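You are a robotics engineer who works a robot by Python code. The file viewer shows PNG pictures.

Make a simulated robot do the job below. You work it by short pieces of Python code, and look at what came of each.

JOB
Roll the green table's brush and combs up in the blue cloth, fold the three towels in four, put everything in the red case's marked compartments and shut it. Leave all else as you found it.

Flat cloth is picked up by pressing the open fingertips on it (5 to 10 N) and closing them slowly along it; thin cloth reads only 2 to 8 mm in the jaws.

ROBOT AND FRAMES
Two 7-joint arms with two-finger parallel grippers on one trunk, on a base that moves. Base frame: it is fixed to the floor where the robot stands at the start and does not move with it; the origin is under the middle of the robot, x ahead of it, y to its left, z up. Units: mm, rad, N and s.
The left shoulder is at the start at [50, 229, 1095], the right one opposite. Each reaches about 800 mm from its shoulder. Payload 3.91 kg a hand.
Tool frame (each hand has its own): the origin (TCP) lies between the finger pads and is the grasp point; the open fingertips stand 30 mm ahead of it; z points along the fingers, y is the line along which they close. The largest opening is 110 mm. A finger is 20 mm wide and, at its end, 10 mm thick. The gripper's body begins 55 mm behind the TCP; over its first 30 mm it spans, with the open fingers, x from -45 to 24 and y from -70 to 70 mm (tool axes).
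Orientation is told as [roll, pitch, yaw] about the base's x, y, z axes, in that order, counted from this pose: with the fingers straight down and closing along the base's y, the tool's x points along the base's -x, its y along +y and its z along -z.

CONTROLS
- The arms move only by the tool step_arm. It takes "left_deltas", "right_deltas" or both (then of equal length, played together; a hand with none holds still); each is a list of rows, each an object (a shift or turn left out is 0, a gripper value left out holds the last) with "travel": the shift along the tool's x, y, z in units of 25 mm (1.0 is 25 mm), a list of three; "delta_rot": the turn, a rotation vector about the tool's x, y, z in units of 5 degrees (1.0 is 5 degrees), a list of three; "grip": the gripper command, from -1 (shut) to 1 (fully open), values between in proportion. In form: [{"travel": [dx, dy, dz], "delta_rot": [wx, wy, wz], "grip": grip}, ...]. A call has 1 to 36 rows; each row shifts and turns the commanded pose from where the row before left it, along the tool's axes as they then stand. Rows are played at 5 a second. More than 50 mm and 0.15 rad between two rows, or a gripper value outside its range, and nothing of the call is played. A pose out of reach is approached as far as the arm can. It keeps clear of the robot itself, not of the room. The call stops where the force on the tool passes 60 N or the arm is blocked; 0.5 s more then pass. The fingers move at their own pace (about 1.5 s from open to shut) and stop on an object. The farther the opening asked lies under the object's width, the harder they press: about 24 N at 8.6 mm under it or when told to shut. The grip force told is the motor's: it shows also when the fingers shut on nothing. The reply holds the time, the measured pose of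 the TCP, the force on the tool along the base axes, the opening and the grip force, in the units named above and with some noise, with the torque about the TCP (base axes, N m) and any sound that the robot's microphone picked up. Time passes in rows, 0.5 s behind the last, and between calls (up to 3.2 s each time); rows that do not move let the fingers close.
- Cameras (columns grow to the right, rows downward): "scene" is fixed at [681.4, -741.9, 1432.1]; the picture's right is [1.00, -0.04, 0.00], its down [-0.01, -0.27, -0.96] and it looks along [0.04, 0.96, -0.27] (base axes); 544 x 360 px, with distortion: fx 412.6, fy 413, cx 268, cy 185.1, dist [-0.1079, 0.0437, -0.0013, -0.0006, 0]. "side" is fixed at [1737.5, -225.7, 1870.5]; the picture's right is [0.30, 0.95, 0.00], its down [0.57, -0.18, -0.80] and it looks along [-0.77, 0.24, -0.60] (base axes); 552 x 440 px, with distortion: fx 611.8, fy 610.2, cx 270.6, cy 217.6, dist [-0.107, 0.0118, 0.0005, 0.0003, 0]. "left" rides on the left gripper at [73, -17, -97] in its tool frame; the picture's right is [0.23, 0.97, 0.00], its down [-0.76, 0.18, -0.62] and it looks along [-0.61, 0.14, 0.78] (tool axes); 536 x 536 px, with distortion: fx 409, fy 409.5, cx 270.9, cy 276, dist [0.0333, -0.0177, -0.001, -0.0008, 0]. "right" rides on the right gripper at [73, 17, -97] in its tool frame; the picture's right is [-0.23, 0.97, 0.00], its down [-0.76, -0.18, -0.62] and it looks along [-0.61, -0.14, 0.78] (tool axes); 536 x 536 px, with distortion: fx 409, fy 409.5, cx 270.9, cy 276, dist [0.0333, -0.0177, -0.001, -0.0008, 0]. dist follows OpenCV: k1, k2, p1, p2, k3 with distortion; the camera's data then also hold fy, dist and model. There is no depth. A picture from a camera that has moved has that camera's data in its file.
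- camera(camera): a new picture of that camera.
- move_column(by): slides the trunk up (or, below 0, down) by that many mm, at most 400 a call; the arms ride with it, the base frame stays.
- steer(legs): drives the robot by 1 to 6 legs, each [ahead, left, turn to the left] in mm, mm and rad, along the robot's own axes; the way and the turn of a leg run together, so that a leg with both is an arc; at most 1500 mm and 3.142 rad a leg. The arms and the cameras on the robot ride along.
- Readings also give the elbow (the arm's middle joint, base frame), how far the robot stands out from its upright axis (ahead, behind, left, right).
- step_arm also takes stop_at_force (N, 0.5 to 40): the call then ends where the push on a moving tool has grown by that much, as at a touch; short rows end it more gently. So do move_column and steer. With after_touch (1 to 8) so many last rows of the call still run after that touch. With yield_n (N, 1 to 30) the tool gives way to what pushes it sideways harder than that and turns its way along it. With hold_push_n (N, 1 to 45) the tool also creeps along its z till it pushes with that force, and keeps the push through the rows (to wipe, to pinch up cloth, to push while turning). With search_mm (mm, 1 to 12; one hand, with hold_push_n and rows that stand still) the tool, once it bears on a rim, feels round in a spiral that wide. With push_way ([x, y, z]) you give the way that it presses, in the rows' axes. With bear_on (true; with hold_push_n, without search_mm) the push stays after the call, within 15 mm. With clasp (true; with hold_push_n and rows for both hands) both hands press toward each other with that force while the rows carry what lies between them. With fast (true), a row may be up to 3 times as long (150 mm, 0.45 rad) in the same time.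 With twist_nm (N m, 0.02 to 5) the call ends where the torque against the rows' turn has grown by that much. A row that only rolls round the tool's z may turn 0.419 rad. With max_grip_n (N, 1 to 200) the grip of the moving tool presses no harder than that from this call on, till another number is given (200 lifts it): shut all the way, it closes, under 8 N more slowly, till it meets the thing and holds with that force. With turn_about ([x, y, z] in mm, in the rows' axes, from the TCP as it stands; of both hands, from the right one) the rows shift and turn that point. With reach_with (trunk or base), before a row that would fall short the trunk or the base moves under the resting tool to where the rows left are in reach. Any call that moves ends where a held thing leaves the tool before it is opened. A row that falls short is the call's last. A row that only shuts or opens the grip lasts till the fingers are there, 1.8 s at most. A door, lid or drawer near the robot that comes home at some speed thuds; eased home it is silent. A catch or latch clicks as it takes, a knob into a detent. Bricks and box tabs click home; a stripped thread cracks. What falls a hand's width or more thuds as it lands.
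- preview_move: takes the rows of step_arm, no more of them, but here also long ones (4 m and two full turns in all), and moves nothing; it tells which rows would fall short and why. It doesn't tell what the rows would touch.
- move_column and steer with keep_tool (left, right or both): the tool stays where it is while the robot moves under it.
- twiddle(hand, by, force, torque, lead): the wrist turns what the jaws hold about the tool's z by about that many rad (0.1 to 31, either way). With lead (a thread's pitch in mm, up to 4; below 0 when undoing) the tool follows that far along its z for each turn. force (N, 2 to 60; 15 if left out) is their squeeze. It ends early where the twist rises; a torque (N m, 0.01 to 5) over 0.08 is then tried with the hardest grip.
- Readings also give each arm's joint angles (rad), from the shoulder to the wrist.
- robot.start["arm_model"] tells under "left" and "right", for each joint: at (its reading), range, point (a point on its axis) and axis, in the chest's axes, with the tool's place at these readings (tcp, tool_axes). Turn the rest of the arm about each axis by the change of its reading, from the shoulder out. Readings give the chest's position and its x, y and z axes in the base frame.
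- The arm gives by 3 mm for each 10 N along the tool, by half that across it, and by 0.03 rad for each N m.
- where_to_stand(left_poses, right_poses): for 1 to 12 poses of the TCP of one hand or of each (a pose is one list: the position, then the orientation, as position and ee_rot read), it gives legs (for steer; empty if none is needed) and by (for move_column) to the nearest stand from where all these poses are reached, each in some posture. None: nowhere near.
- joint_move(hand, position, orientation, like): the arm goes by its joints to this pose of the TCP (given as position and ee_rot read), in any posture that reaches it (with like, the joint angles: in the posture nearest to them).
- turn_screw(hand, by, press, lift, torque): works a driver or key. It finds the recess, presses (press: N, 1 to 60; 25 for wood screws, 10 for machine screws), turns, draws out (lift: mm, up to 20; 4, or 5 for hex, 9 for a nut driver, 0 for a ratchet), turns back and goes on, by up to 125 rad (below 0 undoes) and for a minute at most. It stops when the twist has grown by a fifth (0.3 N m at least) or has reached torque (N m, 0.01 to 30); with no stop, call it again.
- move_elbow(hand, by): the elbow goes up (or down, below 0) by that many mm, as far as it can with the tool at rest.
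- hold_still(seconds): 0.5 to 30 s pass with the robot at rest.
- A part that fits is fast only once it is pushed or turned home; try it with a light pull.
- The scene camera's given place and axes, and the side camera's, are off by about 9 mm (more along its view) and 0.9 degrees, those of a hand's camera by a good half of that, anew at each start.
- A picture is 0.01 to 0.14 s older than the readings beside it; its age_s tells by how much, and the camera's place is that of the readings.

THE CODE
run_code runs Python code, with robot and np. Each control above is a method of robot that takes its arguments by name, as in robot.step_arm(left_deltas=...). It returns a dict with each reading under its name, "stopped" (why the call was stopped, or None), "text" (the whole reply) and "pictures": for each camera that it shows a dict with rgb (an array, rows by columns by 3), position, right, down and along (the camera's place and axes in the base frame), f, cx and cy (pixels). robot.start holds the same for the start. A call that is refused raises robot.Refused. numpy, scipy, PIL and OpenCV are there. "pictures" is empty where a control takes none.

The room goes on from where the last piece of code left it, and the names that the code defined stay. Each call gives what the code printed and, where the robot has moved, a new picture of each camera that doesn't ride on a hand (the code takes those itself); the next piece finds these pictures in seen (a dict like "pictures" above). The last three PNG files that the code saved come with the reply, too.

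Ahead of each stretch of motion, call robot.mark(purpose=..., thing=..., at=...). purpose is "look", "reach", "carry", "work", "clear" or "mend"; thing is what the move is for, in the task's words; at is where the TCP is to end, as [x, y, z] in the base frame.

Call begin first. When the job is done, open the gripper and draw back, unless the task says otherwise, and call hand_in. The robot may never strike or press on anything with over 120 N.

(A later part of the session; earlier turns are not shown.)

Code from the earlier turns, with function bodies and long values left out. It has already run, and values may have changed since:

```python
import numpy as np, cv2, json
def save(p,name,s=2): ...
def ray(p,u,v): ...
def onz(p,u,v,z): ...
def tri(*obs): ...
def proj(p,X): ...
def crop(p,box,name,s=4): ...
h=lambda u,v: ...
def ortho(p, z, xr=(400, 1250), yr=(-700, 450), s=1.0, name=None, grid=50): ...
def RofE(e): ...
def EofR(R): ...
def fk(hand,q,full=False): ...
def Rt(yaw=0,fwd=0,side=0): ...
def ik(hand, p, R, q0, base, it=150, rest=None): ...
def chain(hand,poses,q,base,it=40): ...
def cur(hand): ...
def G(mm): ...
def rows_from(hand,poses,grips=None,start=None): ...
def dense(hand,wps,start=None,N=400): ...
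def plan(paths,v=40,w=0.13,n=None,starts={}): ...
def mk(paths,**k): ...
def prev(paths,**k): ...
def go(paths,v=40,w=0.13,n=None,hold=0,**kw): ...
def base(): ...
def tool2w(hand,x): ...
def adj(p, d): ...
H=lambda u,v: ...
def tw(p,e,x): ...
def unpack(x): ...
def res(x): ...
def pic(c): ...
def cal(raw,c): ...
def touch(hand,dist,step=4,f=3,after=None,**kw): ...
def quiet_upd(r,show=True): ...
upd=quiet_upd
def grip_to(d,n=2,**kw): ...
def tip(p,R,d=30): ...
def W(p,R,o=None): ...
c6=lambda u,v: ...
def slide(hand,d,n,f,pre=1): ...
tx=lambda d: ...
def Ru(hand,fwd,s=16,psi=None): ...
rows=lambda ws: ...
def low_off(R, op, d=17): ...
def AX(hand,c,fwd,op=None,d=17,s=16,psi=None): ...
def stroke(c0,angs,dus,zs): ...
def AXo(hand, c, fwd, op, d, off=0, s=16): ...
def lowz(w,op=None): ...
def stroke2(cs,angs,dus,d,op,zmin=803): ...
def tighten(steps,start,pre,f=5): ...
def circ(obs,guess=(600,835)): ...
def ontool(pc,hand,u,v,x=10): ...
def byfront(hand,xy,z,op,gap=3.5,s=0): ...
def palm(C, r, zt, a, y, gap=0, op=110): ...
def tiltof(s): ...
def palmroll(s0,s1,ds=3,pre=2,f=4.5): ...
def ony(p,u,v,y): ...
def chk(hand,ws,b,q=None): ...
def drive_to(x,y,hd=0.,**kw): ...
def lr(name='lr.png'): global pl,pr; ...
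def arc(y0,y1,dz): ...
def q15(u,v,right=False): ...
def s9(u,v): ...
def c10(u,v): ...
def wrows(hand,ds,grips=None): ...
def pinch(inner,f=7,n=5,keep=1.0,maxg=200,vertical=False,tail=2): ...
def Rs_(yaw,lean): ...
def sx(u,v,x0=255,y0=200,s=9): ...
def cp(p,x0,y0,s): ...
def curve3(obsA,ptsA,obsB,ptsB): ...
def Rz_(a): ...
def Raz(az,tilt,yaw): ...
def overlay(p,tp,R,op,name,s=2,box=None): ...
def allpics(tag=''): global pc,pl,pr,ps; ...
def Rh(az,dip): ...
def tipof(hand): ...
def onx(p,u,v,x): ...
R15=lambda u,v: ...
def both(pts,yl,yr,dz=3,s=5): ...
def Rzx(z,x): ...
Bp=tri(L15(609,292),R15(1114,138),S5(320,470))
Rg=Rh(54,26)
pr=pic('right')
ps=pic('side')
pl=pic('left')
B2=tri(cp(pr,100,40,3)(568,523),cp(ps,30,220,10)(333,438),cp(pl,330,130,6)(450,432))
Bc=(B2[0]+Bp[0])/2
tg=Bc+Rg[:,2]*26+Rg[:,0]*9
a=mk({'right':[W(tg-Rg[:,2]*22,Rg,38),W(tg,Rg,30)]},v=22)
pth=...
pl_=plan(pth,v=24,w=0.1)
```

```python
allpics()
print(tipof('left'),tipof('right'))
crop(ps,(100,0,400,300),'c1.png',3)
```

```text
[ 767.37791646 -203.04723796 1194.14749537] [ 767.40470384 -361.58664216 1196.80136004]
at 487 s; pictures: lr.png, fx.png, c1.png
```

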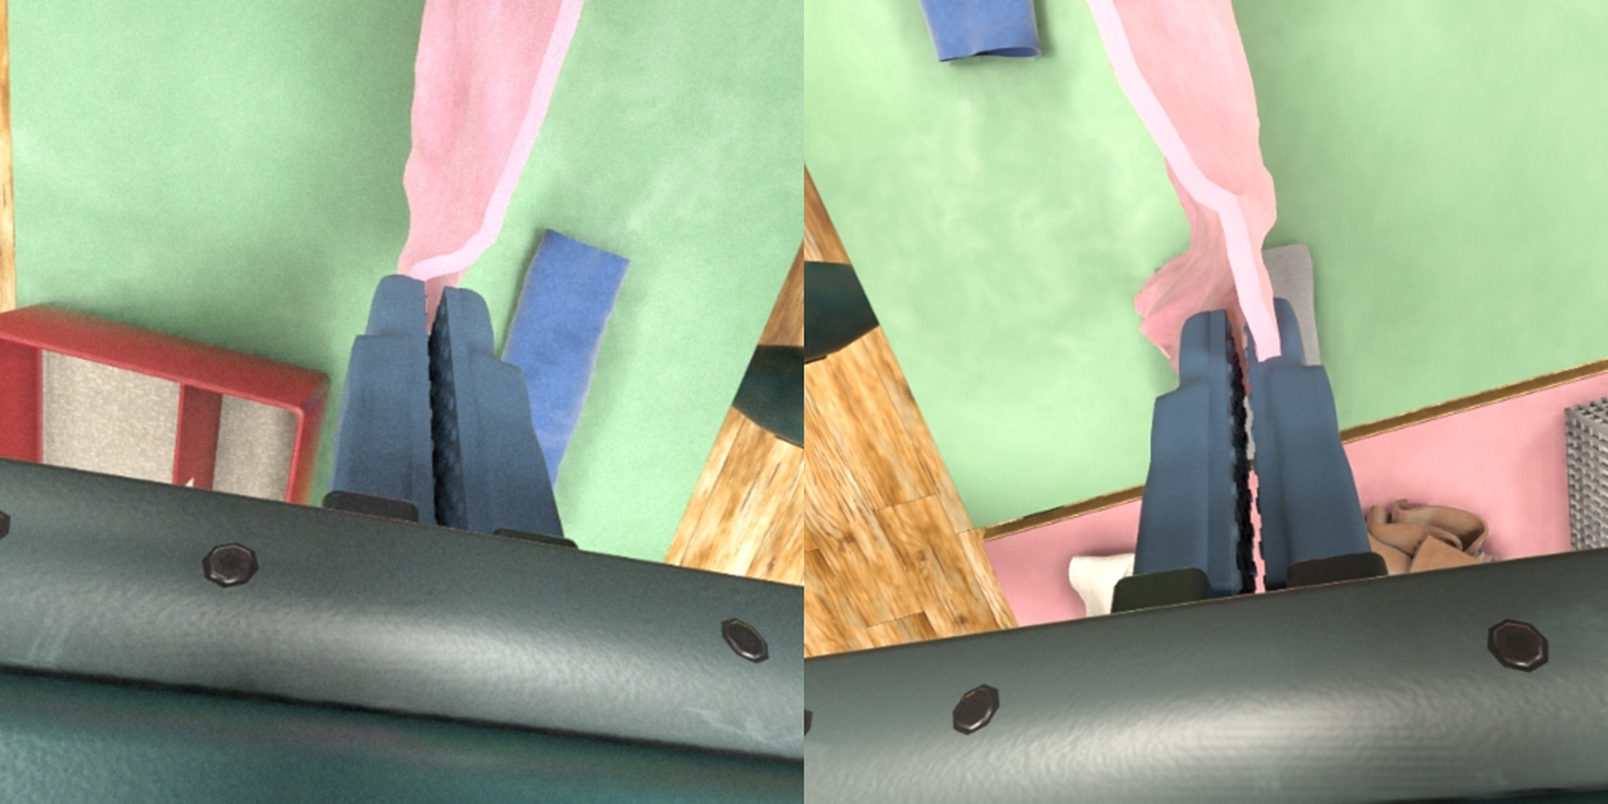

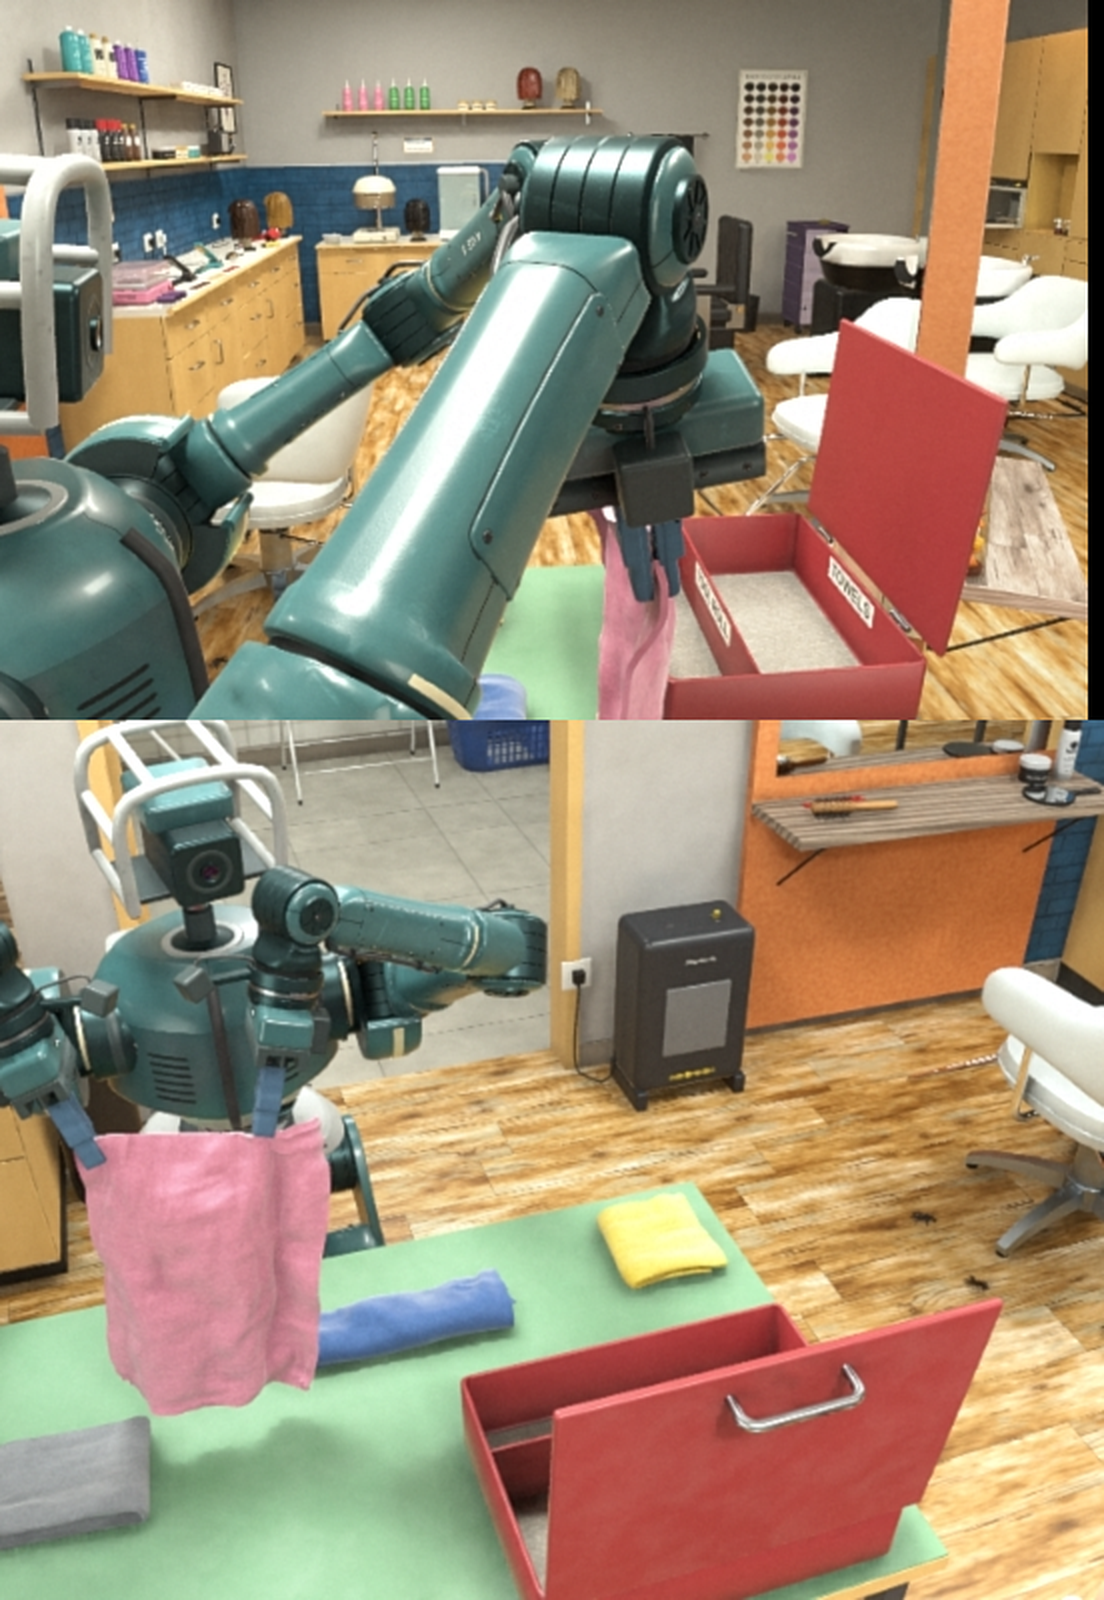

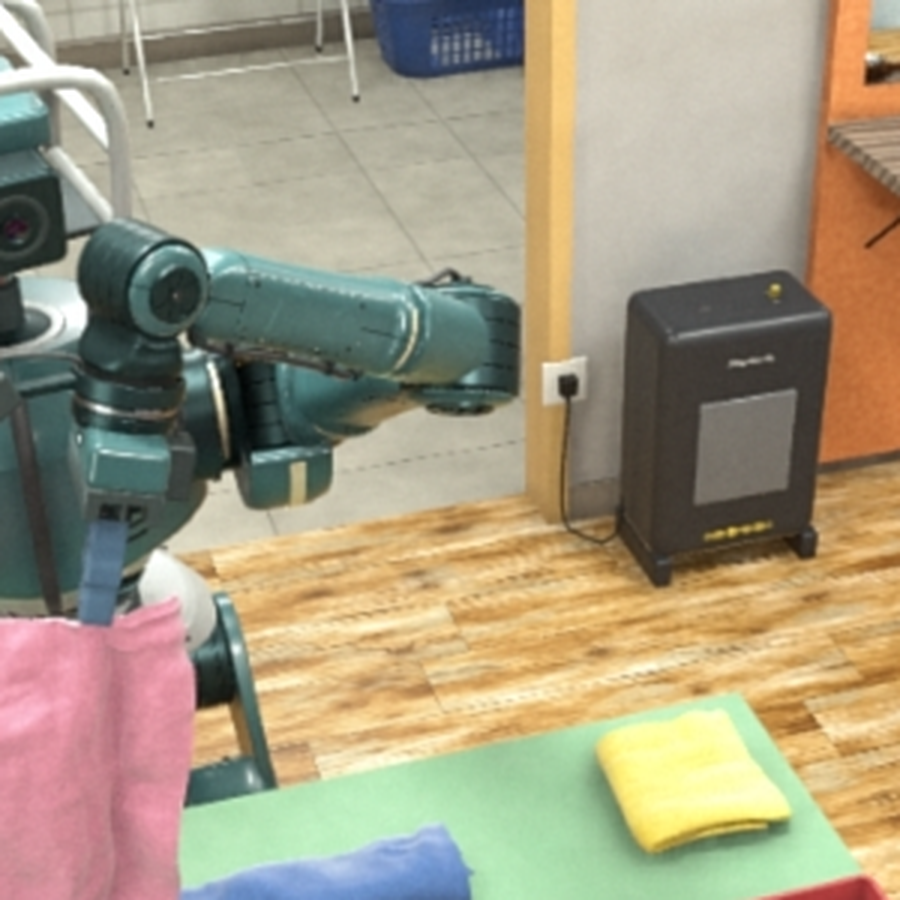

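```python
crop(ps,(20,185,200,365),'c1.png',6)
for nm,(u,v) in dict(bl=(81,347),bm=(134,331),br=(154,334),tr=(159.5,200),tl=(38,210),l2=(54,323),l3=(65,335)).items():
    print(nm,[onx(ps,u,v,x).round() for x in (740,770,800)])
crop(pr['raw'] if False else pr,(180,120,380,320),'c2.png',5)
```

```text
bl [array([ 740., -373.,  819.]), array([ 770., -368.,  851.]), array([ 800., -364.,  882.])]
bm [array([ 740., -250.,  834.]), array([ 770., -249.,  865.]), array([ 800., -249.,  896.])]
br [array([ 740., -207.,  810.]), array([ 770., -208.,  842.]), array([ 800., -208.,  874.])]
tr [array([ 740., -151., 1179.]), array([ 770., -153., 1199.]), array([ 800., -155., 1220.])]
tl [array([ 740., -378., 1205.]), array([ 770., -374., 1225.]), array([ 800., -369., 1245.])]
l2 [array([ 740., -413.,  910.]), array([ 770., -407.,  939.]), array([ 800., -402.,  967.])]
l3 [array([ 740., -398.,  867.]), array([ 770., -393.,  897.]), array([ 800., -388.,  927.])]
at 487 s; pictures: c1.png, c2.png
```

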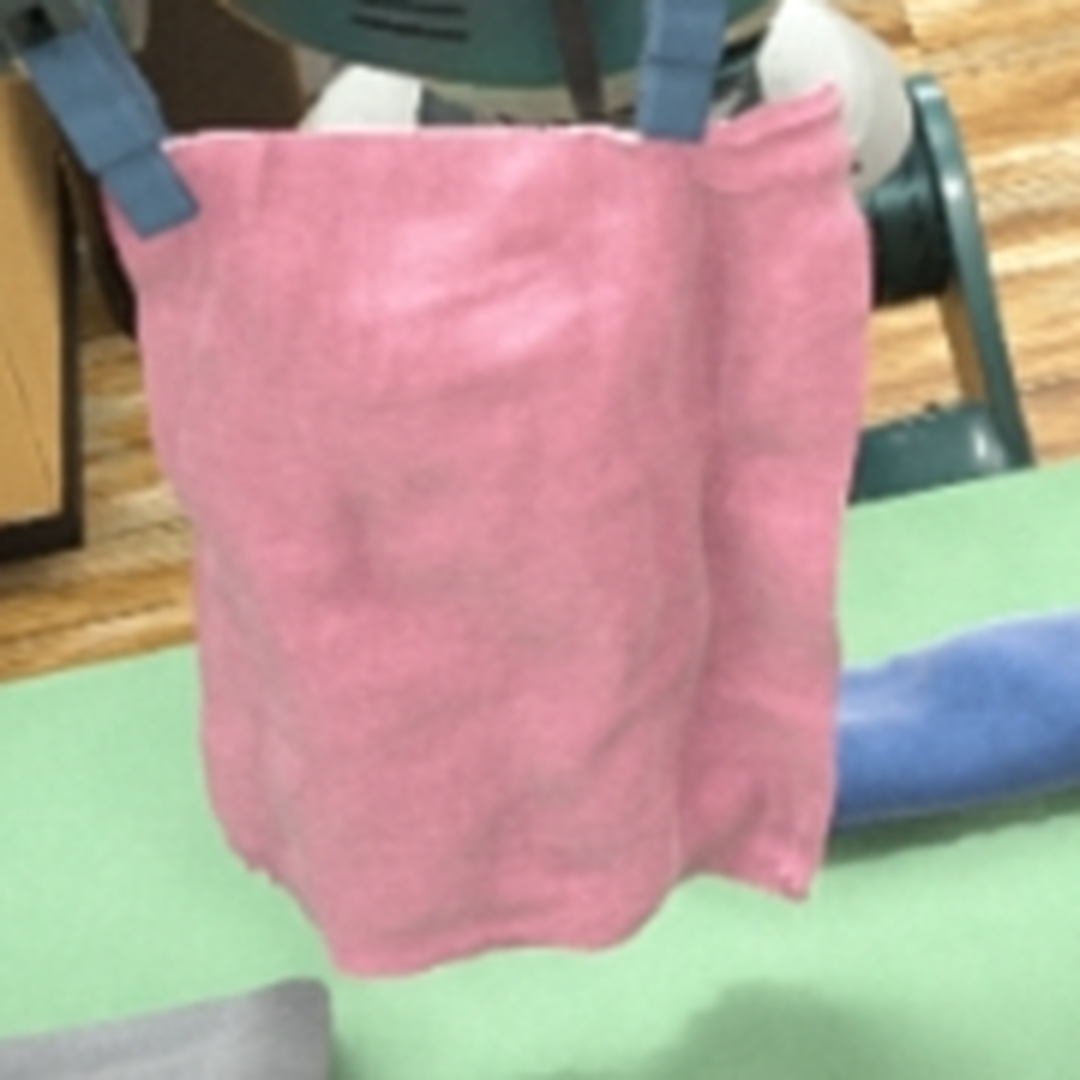

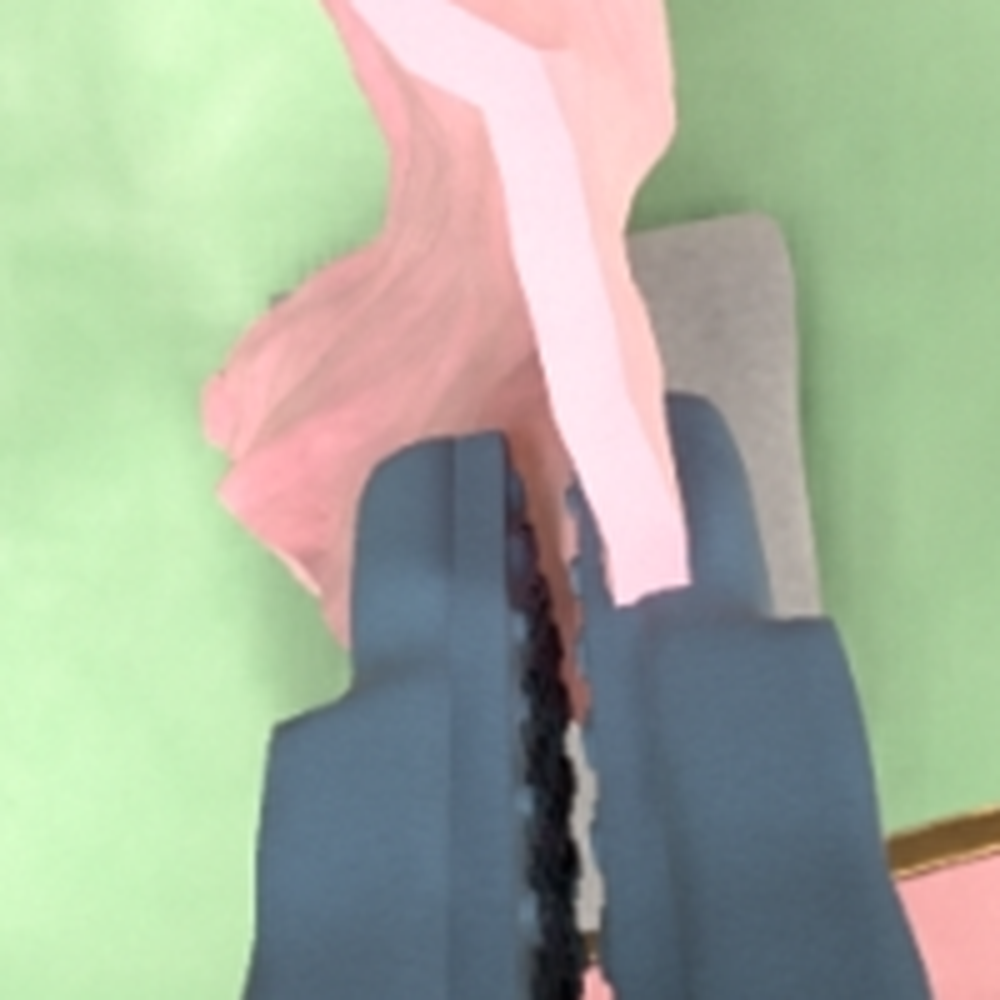

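```python
yl,yr=-172,-330
pts=[(752,1166,10),(775,1146,10),(815,1117,10),(872,1066,10),(945,988,12)]
P1=both(pts,yl,yr,dz=-15,s=16)
prev(P1,v=22)
robot.mark(purpose='work',thing='pink towel',at=P1['right'][-1][0].round().tolist())
go(P1,v=22)
allpics()
crop(ps,(20,230,260,440),'c1.png',5)
```

```text
16 rows: every row is in reach
t 491.0 stopped: None base [295.2, -225.0, -0.005] chest z 1095.2
  left [939.1, -163.0, 1016.0] [-12.6  15.5  86.8] F [0.4, 0.1, -0.8] open 3.1 grip 7.4 q [ 1.72  0.21 -1.51  0.83 -1.42  1.41 -0.97]
  right [938.5, -338.3, 1001.3] [ 12.4  15.5 -86.3] F [-0.1, -0.3, -0.5] open 3.1 grip 24.5 q [ 1.68  0.33 -1.47  0.91 -1.46  1.42 -1.02]
  miss left [ 0.1  0.7 -0.2]
  miss right [-0.5 -0.   0.1]
at 492 s; pictures: scene, side, lr.png, fx.png, c1.png
```

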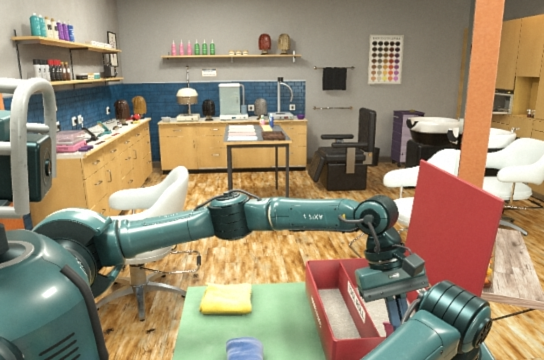

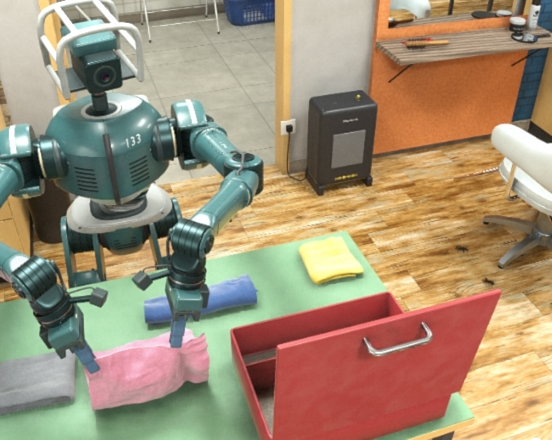

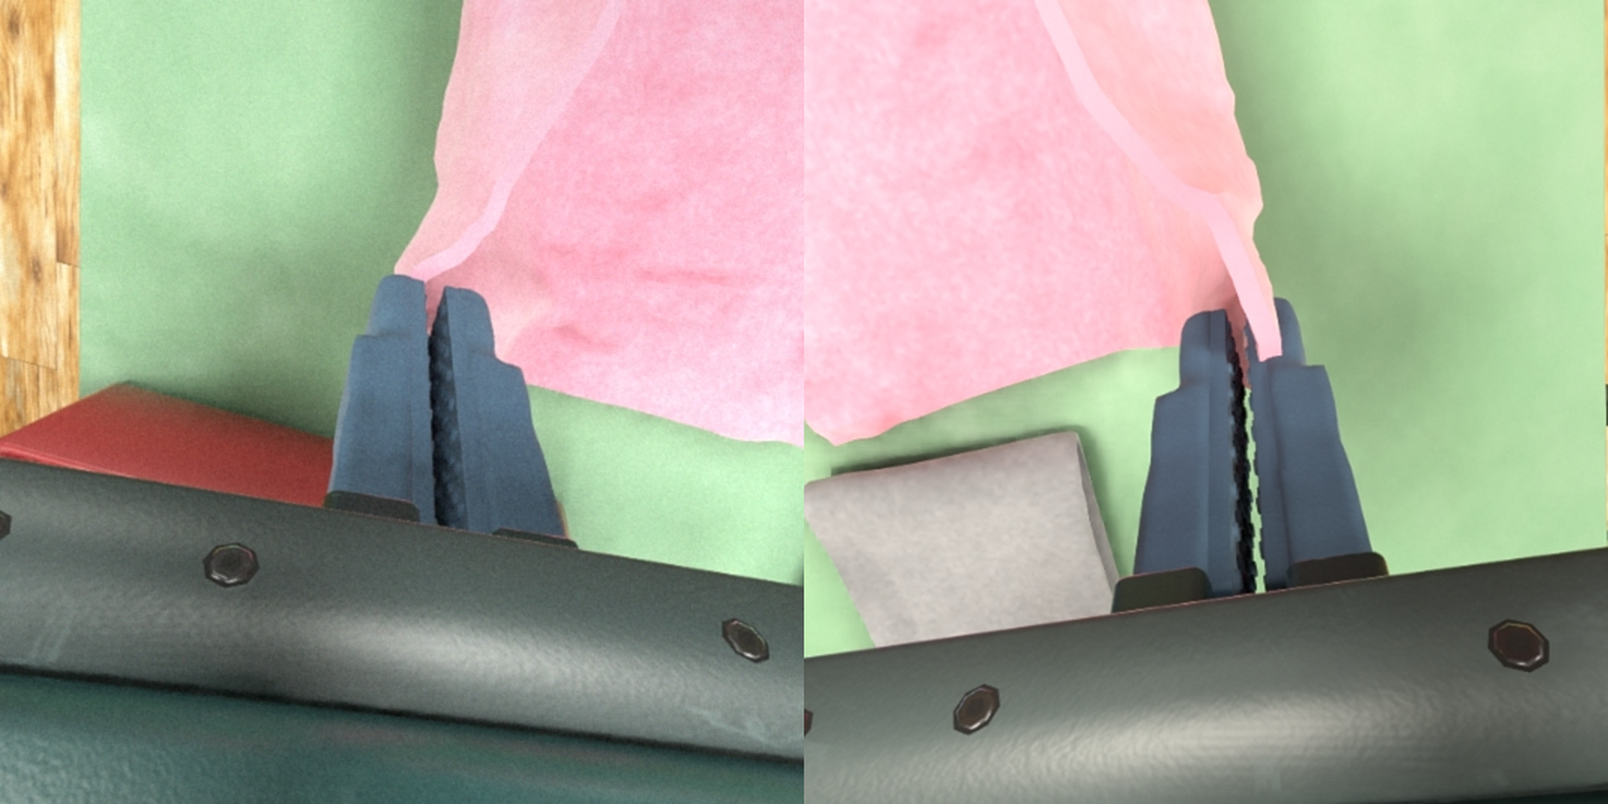

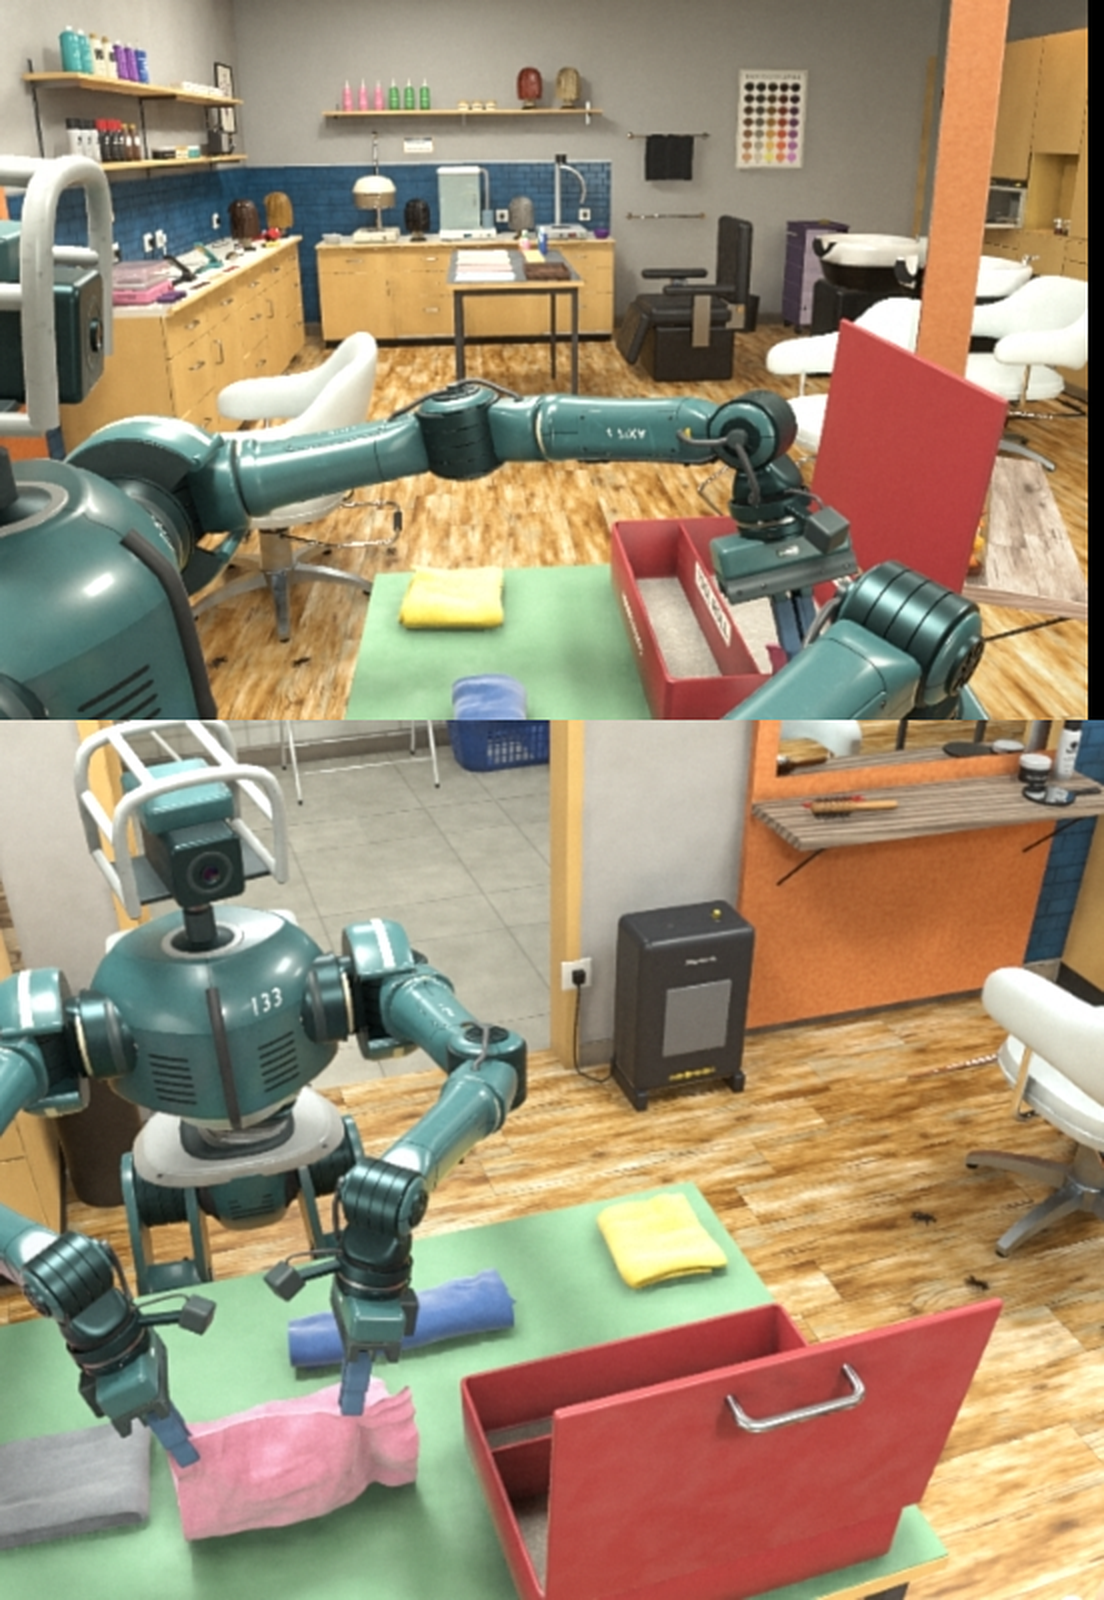

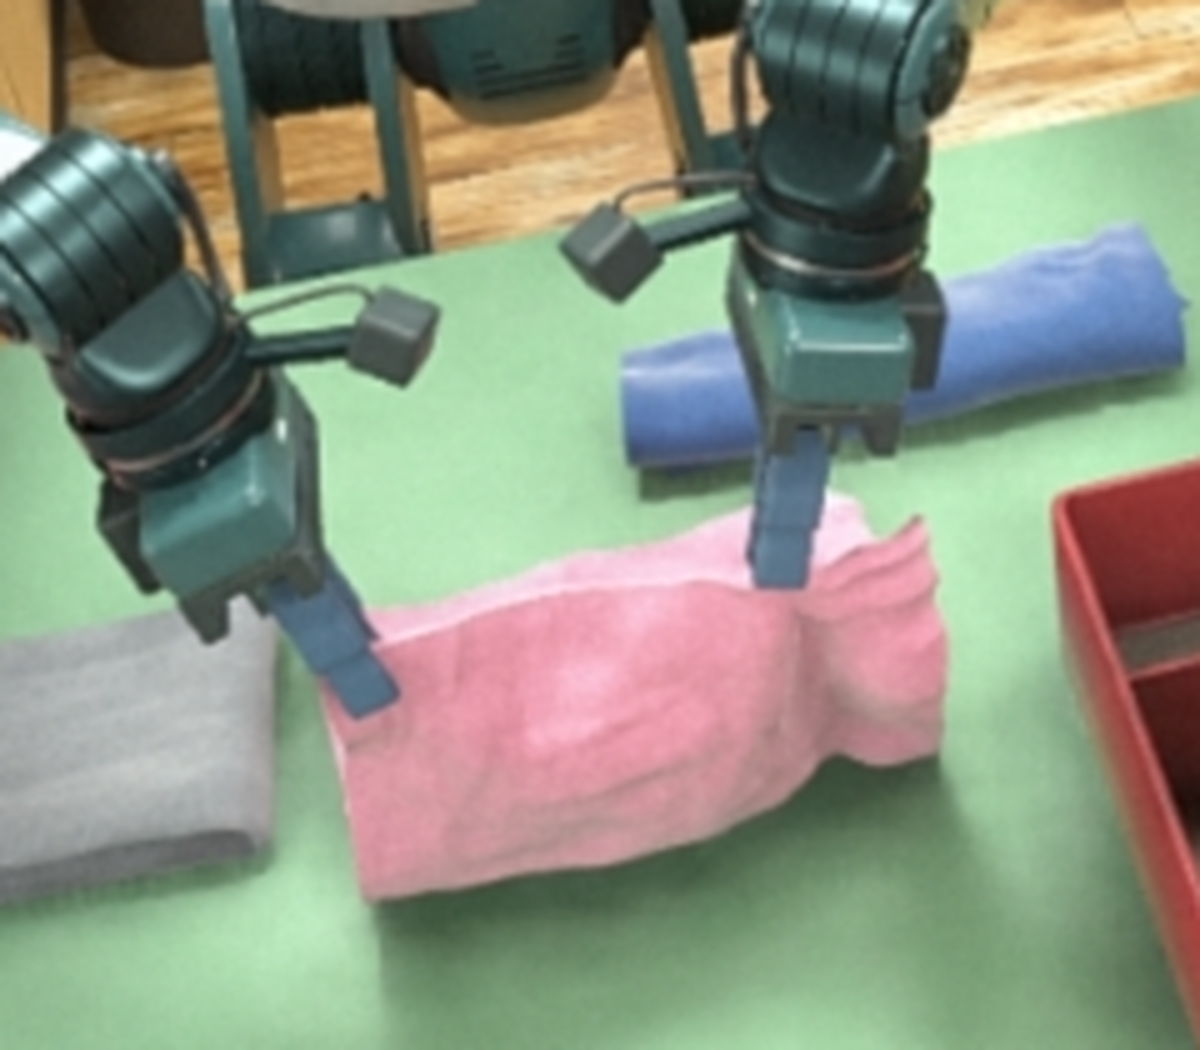

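```python
C=cp(ps,20,230,5)
for uv in [(835,492),(858,502),(750,503),(640,540),(570,553),(470,595),(380,607),(365,898),(520,880),(700,840),(830,757),(938,760)]:
    print(uv,onz(*C(*uv),804).round())
for uv in [(804,440),(750,441),(640,410),(527,385)]:
    print('L',uv,onz(pl,*q15(*uv),804).round())
for uv in [(836,445),(806,425),(900,422),(1020,378),(1130,349),(1178,347)]:
    print('R',uv,onz(pr,*q15(*uv,1),804).round())
a=ortho(pl,804,(680,1020),(-440,-40),2,'o1.png');b=ortho(pr,804,(680,1020),(-440,-40),2,'o2.png');c=ortho(ps,804,(680,1020),(-440,-40),2,'o3.png')
print('top corner left',[onx(*C(922,517),x).round() for x in(920,945,970)])
```

```text
(835, 492) [ 738. -130.  804.]
(858, 502) [ 747. -121.  804.]
(750, 503) [ 733. -170.  804.]
(640, 540) [ 741. -223.  804.]
(570, 553) [ 740. -255.  804.]
(470, 595) [ 752. -303.  804.]
(380, 607) [ 748. -343.  804.]
(365, 898) [ 906. -363.  804.]
(520, 880) [ 915. -299.  804.]
(700, 840) [ 916. -223.  804.]
(830, 757) [ 889. -162.  804.]
(938, 760) [ 904. -118.  804.]
L (804, 440) [ 751. -119.  804.]
L (750, 441) [ 776. -111.  804.]
L (640, 410) [ 835. -112.  804.]
L (527, 385) [ 895. -109.  804.]
R (836, 445) [ 758. -377.  804.]
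R (806, 425) [ 750. -364.  804.]
R (900, 422) [ 791. -374.  804.]
R (1020, 378) [ 854. -367.  804.]
R (1130, 349) [ 910. -366.  804.]
R (1178, 347) [ 934. -371.  804.]
top corner left [array([ 920., -116.,  974.]), array([ 945., -119., 1001.]), array([ 970., -122., 1029.])]
at 492 s; pictures: o1.png, o2.png, o3.png
```

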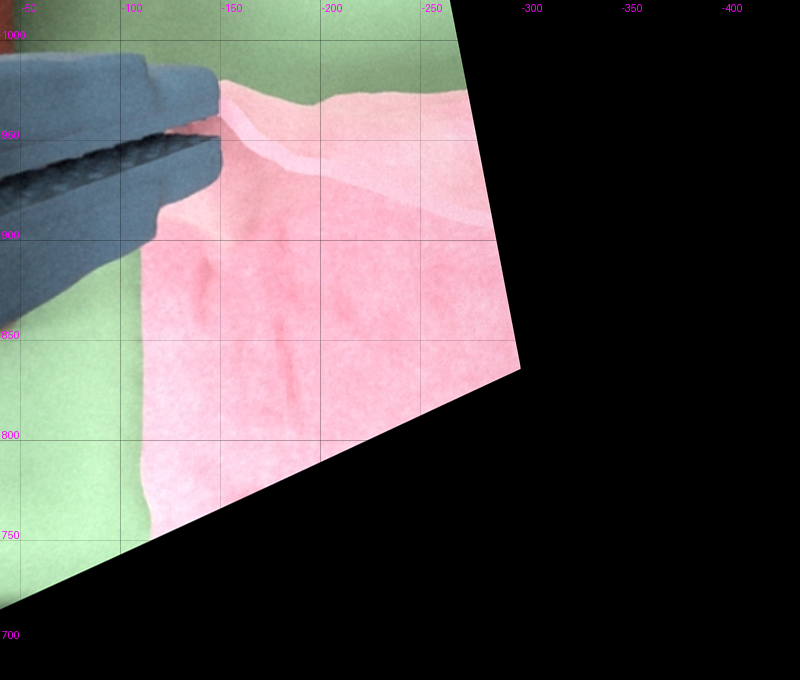

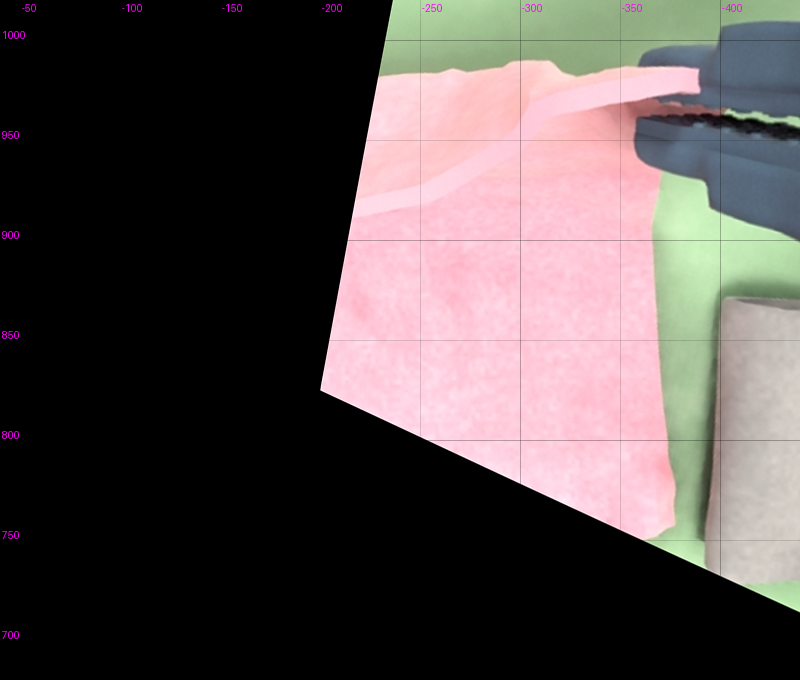

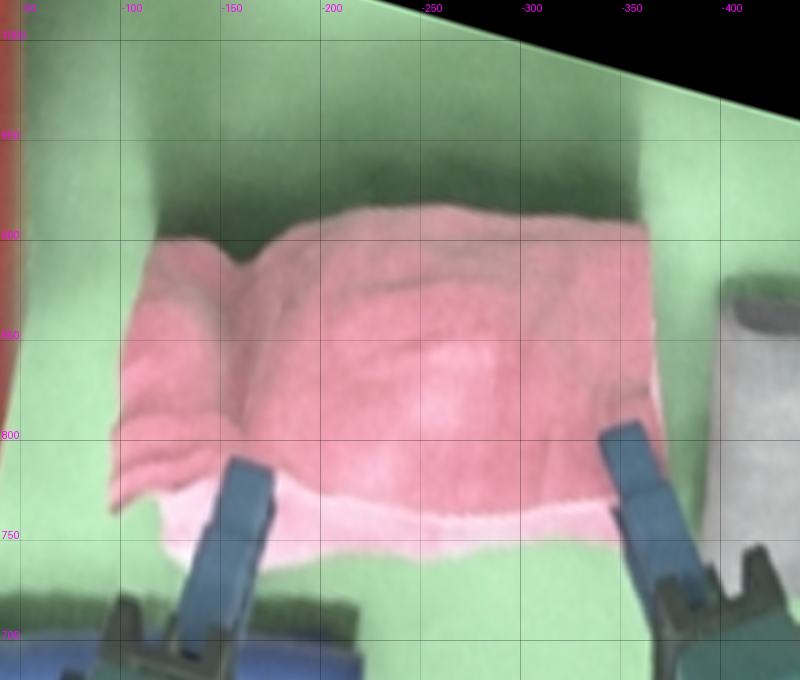

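```python
Lp=[(905,-172,975,14),(850,-172,935,18),(800,-173,882,21),(765,-173,840,22),(750,-173,824,22)]
Rp=[(912,-332,962,14),(868,-334,926,18),(824,-336,880,21),(792,-337,842,22),(778,-337,827,22)]
P2={'left':[W((x,y,z),Ru('left',f,16)) for x,y,z,f in Lp],'right':[W((x,y,z),Ru('right',f,16)) for x,y,z,f in Rp]}
prev(P2,v=22)
robot.mark(purpose='work',thing='pink towel',at=P2['right'][-1][0].round().tolist())
go(P2,v=22)
allpics()
crop(ps,(20,230,260,440),'c1.png',5)
```

```text
14 rows: every row is in reach
t 494.9 stopped: None base [295.2, -225.0, -0.005] chest z 1096.2
  left [740.1, -164.4, 851.1] [-22.6  14.8  83.8] F [0.5, 0.6, -0.9] open 3.1 grip 7.0 q [ 1.52  0.66 -1.77  2.04 -2.07  1.05 -0.1 ]
  right [767.7, -344.1, 853.4] [ 23.1  15.  -84. ] F [0.0, -0.1, -0.5] open 3.1 grip 24.2 q [ 1.42  0.81 -1.64  1.99 -2.02  1.06 -0.33]
  miss left [0.9 0.3 0.4]
  miss right [ 0.5  1.2 -0.3]
at 495 s; pictures: scene, side, lr.png, fx.png, c1.png
```

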